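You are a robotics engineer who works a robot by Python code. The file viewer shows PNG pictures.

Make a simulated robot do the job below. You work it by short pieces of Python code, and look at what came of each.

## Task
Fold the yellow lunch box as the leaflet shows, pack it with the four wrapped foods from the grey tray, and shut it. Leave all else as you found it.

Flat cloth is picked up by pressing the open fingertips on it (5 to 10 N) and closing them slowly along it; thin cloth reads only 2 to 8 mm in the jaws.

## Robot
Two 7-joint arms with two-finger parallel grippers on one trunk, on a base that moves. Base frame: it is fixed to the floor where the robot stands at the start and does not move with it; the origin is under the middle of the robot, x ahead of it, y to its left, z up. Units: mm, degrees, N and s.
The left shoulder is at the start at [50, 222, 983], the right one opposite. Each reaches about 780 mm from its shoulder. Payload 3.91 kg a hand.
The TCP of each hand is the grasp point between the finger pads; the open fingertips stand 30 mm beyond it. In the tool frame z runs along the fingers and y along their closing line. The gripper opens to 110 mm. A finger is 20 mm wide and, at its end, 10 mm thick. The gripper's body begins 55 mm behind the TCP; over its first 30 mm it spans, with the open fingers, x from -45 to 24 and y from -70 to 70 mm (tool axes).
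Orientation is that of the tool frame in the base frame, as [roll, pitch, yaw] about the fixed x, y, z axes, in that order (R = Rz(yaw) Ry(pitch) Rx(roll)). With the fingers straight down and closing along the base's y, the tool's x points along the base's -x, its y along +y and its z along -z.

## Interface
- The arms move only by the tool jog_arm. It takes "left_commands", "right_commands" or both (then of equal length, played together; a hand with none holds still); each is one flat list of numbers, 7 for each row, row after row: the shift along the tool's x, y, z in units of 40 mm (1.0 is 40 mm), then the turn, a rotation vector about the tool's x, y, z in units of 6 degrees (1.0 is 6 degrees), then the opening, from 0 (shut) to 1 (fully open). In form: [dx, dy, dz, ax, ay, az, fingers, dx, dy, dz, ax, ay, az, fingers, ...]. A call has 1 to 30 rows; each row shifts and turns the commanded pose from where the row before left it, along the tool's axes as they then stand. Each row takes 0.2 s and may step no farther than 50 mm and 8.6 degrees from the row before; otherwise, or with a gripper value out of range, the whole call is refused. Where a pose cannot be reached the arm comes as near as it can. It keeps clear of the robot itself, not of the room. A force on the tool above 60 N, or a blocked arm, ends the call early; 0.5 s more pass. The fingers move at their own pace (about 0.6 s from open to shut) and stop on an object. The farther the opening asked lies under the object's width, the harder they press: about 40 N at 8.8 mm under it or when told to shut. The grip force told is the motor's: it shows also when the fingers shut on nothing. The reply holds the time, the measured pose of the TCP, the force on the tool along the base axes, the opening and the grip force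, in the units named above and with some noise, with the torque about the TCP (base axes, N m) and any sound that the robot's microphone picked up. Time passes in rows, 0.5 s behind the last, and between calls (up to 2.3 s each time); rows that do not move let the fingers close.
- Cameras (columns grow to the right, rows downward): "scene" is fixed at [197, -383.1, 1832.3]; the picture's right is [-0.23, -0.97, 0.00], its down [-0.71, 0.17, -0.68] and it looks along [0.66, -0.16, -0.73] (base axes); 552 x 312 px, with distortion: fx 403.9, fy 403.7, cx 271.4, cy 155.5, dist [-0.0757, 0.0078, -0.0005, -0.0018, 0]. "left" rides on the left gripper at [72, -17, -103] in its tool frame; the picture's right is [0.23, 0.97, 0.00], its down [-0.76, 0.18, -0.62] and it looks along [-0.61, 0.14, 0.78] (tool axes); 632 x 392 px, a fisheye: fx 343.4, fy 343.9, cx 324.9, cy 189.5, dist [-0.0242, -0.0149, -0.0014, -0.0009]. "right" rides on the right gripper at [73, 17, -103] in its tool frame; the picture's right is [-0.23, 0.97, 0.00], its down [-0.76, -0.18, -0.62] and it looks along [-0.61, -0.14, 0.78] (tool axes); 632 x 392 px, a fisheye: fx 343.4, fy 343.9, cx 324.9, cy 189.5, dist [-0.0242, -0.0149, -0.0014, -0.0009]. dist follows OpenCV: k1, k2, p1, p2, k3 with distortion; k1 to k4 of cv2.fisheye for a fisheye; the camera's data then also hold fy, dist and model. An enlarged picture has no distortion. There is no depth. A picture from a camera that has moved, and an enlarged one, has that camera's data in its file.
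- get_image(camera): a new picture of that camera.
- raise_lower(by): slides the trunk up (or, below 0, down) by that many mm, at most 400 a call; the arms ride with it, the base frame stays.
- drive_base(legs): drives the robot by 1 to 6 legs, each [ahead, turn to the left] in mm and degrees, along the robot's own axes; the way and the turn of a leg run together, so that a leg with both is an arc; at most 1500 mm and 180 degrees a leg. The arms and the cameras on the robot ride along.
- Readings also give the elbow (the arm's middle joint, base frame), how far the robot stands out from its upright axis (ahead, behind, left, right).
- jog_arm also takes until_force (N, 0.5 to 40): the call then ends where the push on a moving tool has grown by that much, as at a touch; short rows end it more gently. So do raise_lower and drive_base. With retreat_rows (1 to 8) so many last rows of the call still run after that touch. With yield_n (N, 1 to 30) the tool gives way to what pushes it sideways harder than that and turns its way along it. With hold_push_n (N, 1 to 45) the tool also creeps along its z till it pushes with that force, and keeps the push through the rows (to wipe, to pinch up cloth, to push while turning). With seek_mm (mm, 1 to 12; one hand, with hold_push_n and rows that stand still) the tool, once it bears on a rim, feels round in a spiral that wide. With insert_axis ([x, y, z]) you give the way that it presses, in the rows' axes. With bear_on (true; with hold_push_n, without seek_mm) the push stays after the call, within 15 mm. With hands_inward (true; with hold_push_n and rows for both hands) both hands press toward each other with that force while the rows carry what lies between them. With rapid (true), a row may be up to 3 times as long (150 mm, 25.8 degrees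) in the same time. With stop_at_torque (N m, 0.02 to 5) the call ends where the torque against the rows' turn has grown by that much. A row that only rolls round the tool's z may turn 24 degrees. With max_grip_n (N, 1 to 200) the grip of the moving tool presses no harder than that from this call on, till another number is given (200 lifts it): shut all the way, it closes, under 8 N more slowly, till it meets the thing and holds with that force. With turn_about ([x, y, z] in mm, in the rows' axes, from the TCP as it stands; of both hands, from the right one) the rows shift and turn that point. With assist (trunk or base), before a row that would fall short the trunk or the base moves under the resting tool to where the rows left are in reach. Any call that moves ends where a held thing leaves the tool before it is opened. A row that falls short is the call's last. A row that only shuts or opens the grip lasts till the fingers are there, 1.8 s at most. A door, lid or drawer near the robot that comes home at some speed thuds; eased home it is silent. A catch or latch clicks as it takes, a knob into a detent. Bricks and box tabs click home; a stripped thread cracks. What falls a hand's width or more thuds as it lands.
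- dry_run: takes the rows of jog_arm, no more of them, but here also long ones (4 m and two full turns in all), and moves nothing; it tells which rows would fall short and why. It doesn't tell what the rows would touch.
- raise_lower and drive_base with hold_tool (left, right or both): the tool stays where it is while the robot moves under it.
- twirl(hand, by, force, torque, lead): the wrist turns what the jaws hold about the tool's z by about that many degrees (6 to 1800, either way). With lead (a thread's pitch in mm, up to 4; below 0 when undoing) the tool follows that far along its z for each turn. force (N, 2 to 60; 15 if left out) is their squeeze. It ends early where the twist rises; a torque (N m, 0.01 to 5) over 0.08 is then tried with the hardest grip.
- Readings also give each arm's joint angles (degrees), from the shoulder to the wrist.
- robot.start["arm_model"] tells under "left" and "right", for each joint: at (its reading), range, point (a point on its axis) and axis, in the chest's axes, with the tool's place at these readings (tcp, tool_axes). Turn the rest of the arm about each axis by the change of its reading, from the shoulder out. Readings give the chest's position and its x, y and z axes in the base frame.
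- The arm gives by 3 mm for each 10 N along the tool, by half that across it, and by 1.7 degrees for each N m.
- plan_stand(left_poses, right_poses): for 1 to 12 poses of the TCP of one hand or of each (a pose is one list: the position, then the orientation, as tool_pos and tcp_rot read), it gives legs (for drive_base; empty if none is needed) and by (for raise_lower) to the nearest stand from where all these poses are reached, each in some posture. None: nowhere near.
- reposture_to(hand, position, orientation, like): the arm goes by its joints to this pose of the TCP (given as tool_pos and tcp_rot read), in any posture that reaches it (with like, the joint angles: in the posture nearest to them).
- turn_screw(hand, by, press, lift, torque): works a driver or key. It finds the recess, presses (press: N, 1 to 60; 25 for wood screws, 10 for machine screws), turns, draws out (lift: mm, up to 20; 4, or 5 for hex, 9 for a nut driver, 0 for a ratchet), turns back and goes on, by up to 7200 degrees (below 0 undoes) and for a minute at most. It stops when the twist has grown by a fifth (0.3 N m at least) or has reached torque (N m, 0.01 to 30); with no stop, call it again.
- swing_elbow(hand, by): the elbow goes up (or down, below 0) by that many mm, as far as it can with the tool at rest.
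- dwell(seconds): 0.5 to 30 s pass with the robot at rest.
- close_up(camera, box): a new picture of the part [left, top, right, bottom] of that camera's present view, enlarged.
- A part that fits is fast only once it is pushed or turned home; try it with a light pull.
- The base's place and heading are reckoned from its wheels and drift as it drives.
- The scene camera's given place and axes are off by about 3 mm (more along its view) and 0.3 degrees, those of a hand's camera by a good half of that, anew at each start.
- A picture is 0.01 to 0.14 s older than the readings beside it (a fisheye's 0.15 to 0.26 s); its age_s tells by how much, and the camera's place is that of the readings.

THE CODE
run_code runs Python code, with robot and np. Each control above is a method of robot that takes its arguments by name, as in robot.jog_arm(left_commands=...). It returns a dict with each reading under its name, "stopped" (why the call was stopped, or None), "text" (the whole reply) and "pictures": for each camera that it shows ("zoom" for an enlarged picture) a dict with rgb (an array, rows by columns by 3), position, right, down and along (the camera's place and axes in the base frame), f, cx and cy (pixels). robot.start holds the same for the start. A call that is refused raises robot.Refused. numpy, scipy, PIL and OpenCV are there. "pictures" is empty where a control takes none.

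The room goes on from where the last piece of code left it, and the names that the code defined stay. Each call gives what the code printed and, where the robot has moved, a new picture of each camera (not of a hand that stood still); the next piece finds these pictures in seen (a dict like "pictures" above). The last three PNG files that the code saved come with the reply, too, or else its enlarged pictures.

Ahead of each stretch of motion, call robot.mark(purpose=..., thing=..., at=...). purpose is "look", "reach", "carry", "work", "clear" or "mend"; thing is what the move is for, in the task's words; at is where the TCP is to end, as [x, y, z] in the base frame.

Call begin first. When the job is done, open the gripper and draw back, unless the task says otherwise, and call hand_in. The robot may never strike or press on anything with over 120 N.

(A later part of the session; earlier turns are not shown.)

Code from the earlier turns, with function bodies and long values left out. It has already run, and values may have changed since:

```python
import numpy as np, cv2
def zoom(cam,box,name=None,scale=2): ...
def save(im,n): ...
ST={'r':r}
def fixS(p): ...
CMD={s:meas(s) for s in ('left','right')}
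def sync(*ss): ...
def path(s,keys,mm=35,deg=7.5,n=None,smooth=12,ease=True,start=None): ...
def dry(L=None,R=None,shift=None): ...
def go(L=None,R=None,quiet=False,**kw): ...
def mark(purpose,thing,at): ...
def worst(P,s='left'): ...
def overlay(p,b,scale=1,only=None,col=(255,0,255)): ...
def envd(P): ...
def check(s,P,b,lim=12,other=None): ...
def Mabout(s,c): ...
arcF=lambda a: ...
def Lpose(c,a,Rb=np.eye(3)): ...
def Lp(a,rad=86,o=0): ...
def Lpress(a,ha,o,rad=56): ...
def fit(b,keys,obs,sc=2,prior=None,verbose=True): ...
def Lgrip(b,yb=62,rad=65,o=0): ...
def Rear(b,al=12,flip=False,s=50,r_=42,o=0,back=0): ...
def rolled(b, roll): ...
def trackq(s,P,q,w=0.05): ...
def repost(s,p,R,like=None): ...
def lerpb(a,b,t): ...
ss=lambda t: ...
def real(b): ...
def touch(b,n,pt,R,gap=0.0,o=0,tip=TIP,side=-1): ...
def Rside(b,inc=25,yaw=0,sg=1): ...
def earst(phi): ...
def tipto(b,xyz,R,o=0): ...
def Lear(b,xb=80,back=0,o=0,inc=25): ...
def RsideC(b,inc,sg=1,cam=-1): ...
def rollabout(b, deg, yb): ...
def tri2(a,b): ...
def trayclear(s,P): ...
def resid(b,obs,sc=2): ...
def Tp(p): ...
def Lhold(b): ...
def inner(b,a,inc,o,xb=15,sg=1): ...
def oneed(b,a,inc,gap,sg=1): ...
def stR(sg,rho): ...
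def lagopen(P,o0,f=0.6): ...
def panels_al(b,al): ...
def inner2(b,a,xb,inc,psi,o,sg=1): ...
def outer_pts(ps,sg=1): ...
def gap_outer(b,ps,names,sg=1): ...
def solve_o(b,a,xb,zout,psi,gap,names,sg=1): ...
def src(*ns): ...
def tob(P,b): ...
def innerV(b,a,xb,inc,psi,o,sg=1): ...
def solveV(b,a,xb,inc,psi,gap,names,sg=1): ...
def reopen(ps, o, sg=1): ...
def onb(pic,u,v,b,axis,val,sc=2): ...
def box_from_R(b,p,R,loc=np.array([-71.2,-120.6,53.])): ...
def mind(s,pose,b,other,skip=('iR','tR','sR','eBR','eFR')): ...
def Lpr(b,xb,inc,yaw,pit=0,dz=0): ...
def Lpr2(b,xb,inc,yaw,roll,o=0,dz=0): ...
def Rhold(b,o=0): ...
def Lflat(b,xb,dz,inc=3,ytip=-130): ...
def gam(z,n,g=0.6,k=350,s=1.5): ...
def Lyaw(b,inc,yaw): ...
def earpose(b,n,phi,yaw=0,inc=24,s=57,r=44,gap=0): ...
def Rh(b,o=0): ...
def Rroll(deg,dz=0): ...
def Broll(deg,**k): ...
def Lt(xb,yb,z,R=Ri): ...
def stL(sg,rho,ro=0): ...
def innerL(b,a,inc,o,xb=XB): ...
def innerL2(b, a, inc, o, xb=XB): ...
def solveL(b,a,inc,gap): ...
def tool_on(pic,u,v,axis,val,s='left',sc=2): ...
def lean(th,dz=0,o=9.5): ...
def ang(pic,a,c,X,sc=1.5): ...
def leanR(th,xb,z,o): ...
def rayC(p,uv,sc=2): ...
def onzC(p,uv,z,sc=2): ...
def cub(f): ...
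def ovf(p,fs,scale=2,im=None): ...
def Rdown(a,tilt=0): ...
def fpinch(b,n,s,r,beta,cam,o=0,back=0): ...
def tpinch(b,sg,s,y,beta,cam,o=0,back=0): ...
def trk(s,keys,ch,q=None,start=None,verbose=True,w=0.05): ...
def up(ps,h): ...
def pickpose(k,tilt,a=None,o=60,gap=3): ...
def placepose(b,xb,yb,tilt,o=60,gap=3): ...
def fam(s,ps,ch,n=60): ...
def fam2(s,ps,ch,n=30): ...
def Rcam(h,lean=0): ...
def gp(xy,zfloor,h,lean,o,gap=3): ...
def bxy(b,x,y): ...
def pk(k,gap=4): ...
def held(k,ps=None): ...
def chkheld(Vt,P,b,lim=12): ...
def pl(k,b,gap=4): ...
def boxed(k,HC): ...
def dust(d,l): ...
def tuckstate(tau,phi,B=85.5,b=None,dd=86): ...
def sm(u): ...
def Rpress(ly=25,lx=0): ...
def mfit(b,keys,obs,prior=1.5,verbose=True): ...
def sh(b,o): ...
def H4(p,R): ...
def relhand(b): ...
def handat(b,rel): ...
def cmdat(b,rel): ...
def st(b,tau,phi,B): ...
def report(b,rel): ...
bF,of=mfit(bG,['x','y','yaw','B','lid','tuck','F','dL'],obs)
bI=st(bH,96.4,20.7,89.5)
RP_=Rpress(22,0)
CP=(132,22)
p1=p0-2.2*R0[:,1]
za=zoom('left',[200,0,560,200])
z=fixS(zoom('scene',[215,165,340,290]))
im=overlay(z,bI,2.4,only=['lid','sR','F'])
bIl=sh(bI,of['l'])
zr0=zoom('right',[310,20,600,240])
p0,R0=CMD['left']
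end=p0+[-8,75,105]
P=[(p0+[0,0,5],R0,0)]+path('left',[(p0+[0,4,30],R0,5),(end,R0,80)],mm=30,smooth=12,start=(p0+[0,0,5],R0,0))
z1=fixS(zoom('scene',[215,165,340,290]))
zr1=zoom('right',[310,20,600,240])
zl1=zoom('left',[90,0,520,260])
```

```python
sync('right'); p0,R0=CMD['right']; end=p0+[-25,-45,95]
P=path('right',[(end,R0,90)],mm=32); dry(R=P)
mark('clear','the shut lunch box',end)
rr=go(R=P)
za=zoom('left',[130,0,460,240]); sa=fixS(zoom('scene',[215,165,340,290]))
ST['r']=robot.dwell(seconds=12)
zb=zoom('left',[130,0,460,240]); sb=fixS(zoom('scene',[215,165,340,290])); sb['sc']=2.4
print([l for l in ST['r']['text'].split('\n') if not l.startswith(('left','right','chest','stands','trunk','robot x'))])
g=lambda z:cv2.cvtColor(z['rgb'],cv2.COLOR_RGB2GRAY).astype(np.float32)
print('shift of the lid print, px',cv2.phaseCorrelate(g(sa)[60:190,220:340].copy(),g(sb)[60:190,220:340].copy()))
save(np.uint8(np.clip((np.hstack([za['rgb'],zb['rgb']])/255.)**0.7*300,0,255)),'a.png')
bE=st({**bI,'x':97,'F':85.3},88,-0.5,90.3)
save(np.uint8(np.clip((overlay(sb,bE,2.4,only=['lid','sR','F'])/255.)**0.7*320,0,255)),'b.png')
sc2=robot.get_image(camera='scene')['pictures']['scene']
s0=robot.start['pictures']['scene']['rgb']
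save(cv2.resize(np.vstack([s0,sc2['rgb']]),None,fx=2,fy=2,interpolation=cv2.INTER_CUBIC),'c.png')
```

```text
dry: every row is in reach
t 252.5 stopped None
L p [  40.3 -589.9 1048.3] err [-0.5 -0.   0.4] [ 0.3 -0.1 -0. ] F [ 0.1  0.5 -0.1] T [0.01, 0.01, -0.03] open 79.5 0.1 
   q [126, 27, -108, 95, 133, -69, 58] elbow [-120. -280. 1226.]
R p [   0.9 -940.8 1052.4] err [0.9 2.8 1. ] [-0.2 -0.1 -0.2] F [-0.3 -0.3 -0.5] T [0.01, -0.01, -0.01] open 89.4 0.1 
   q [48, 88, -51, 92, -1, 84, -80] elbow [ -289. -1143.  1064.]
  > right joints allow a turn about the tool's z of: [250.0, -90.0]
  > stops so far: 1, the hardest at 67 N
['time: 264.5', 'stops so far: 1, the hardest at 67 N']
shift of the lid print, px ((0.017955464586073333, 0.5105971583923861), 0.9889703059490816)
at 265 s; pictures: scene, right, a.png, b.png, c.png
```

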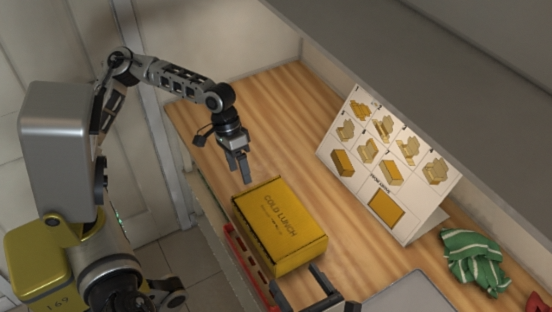

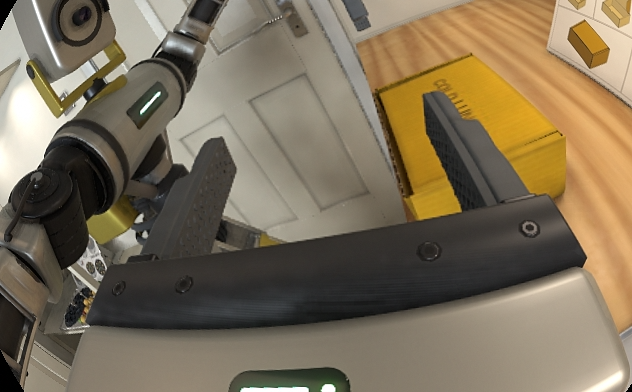

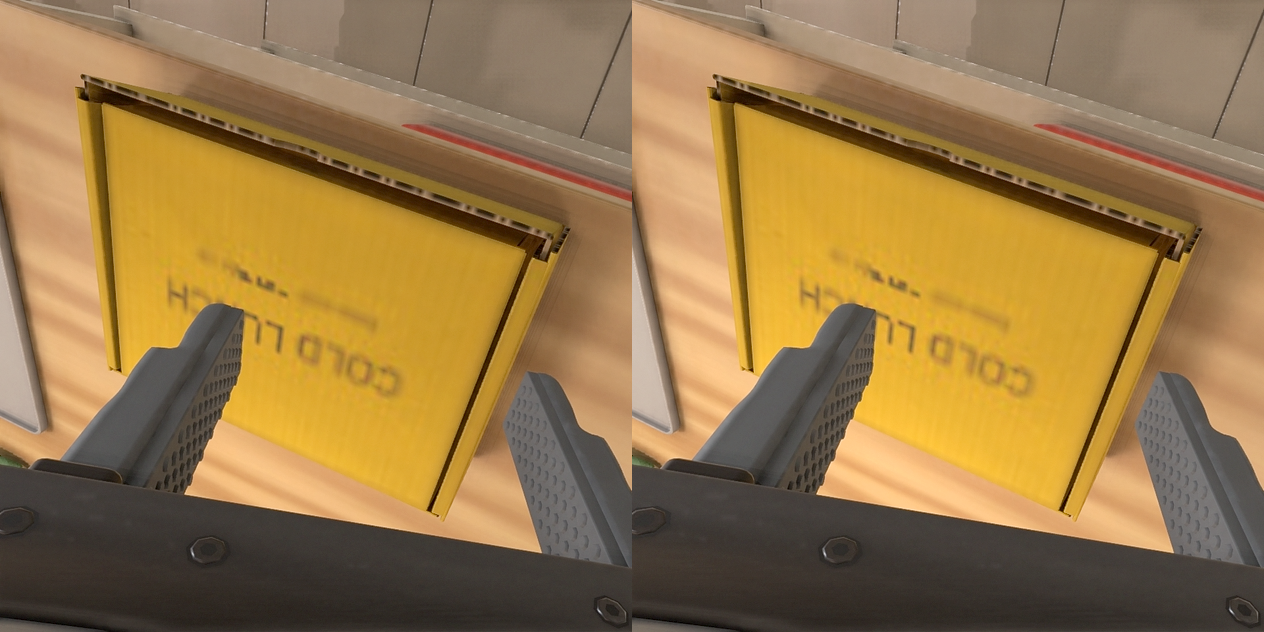

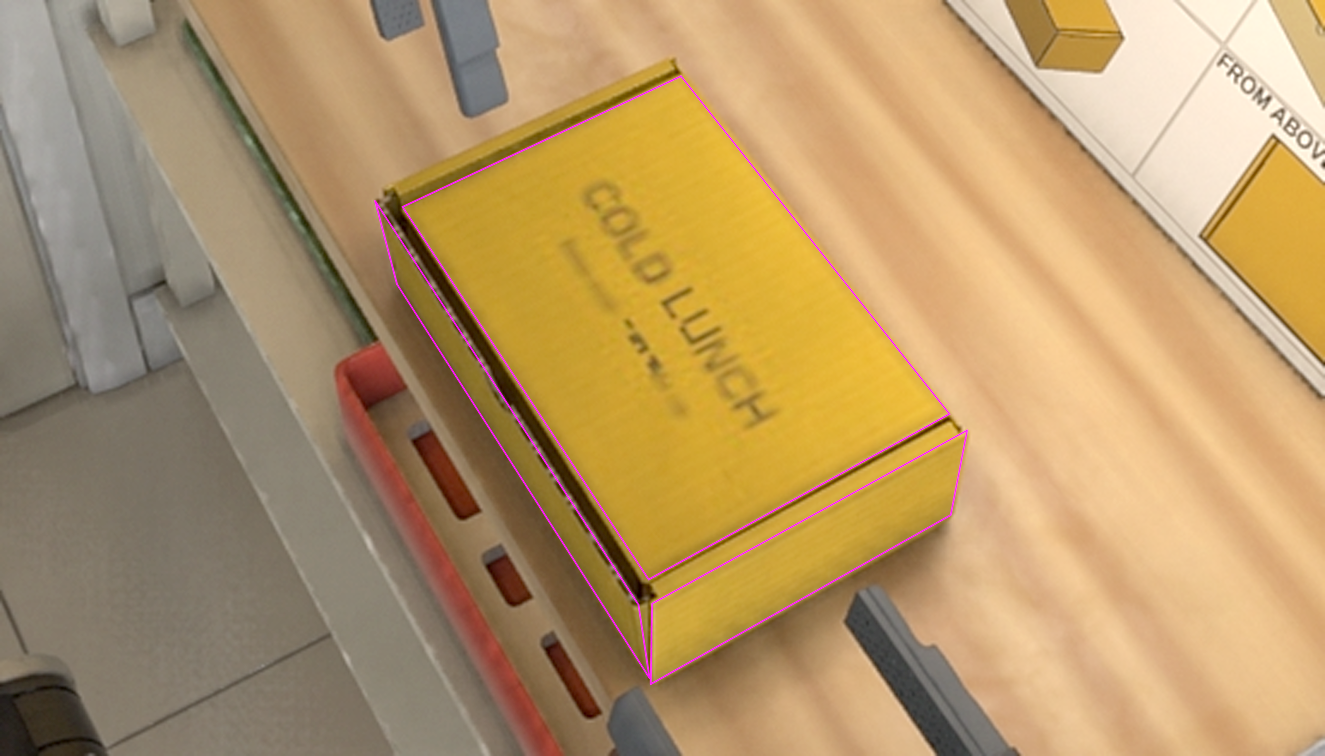

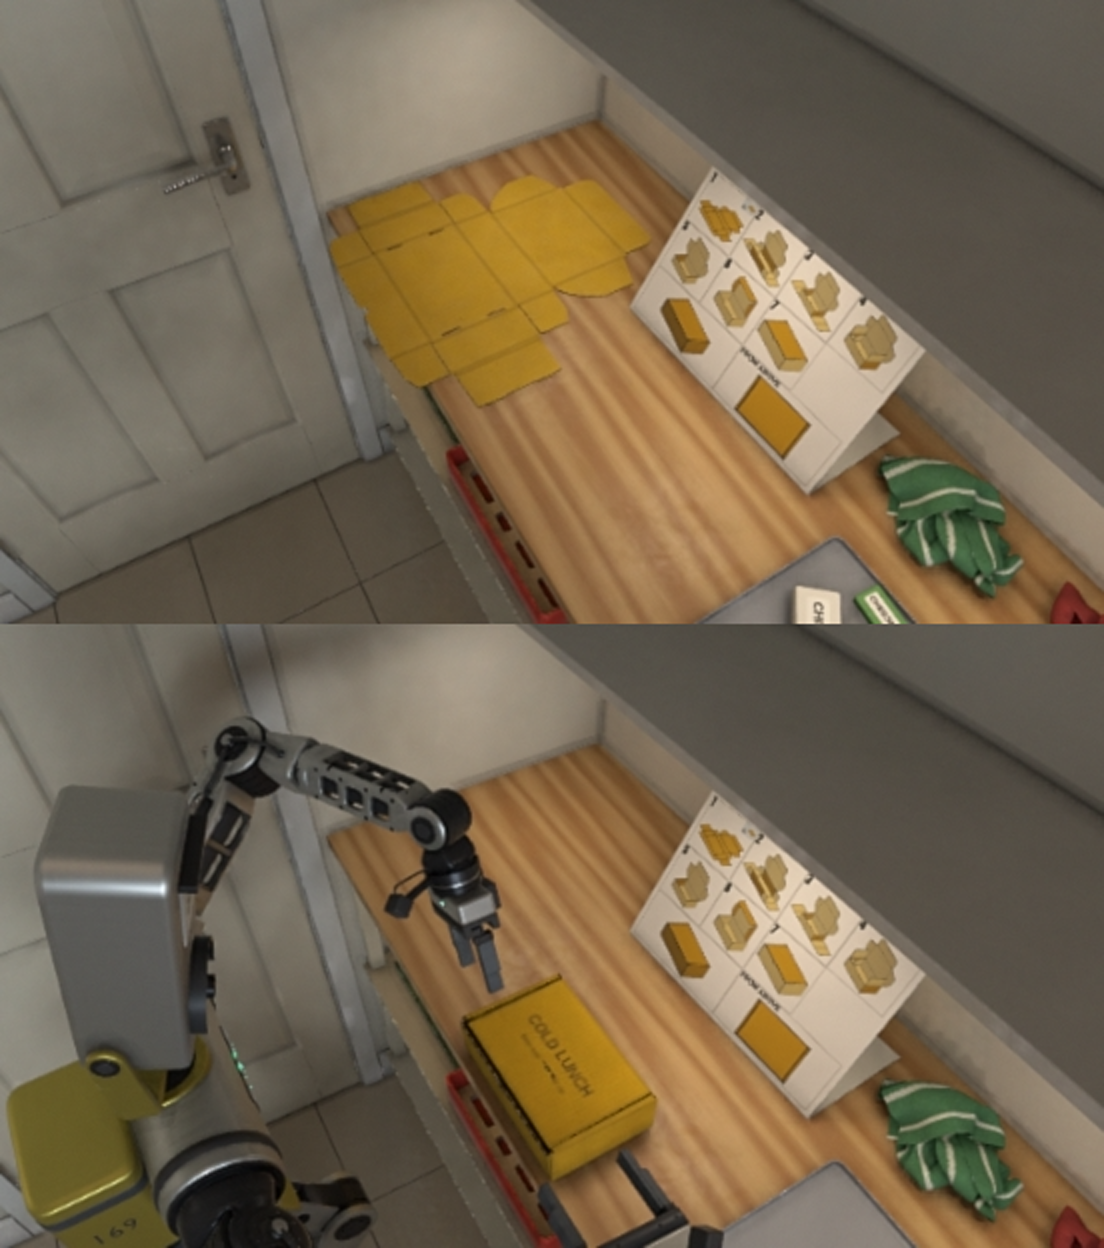

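Request:
hand_in()

```text
Handed in.
```

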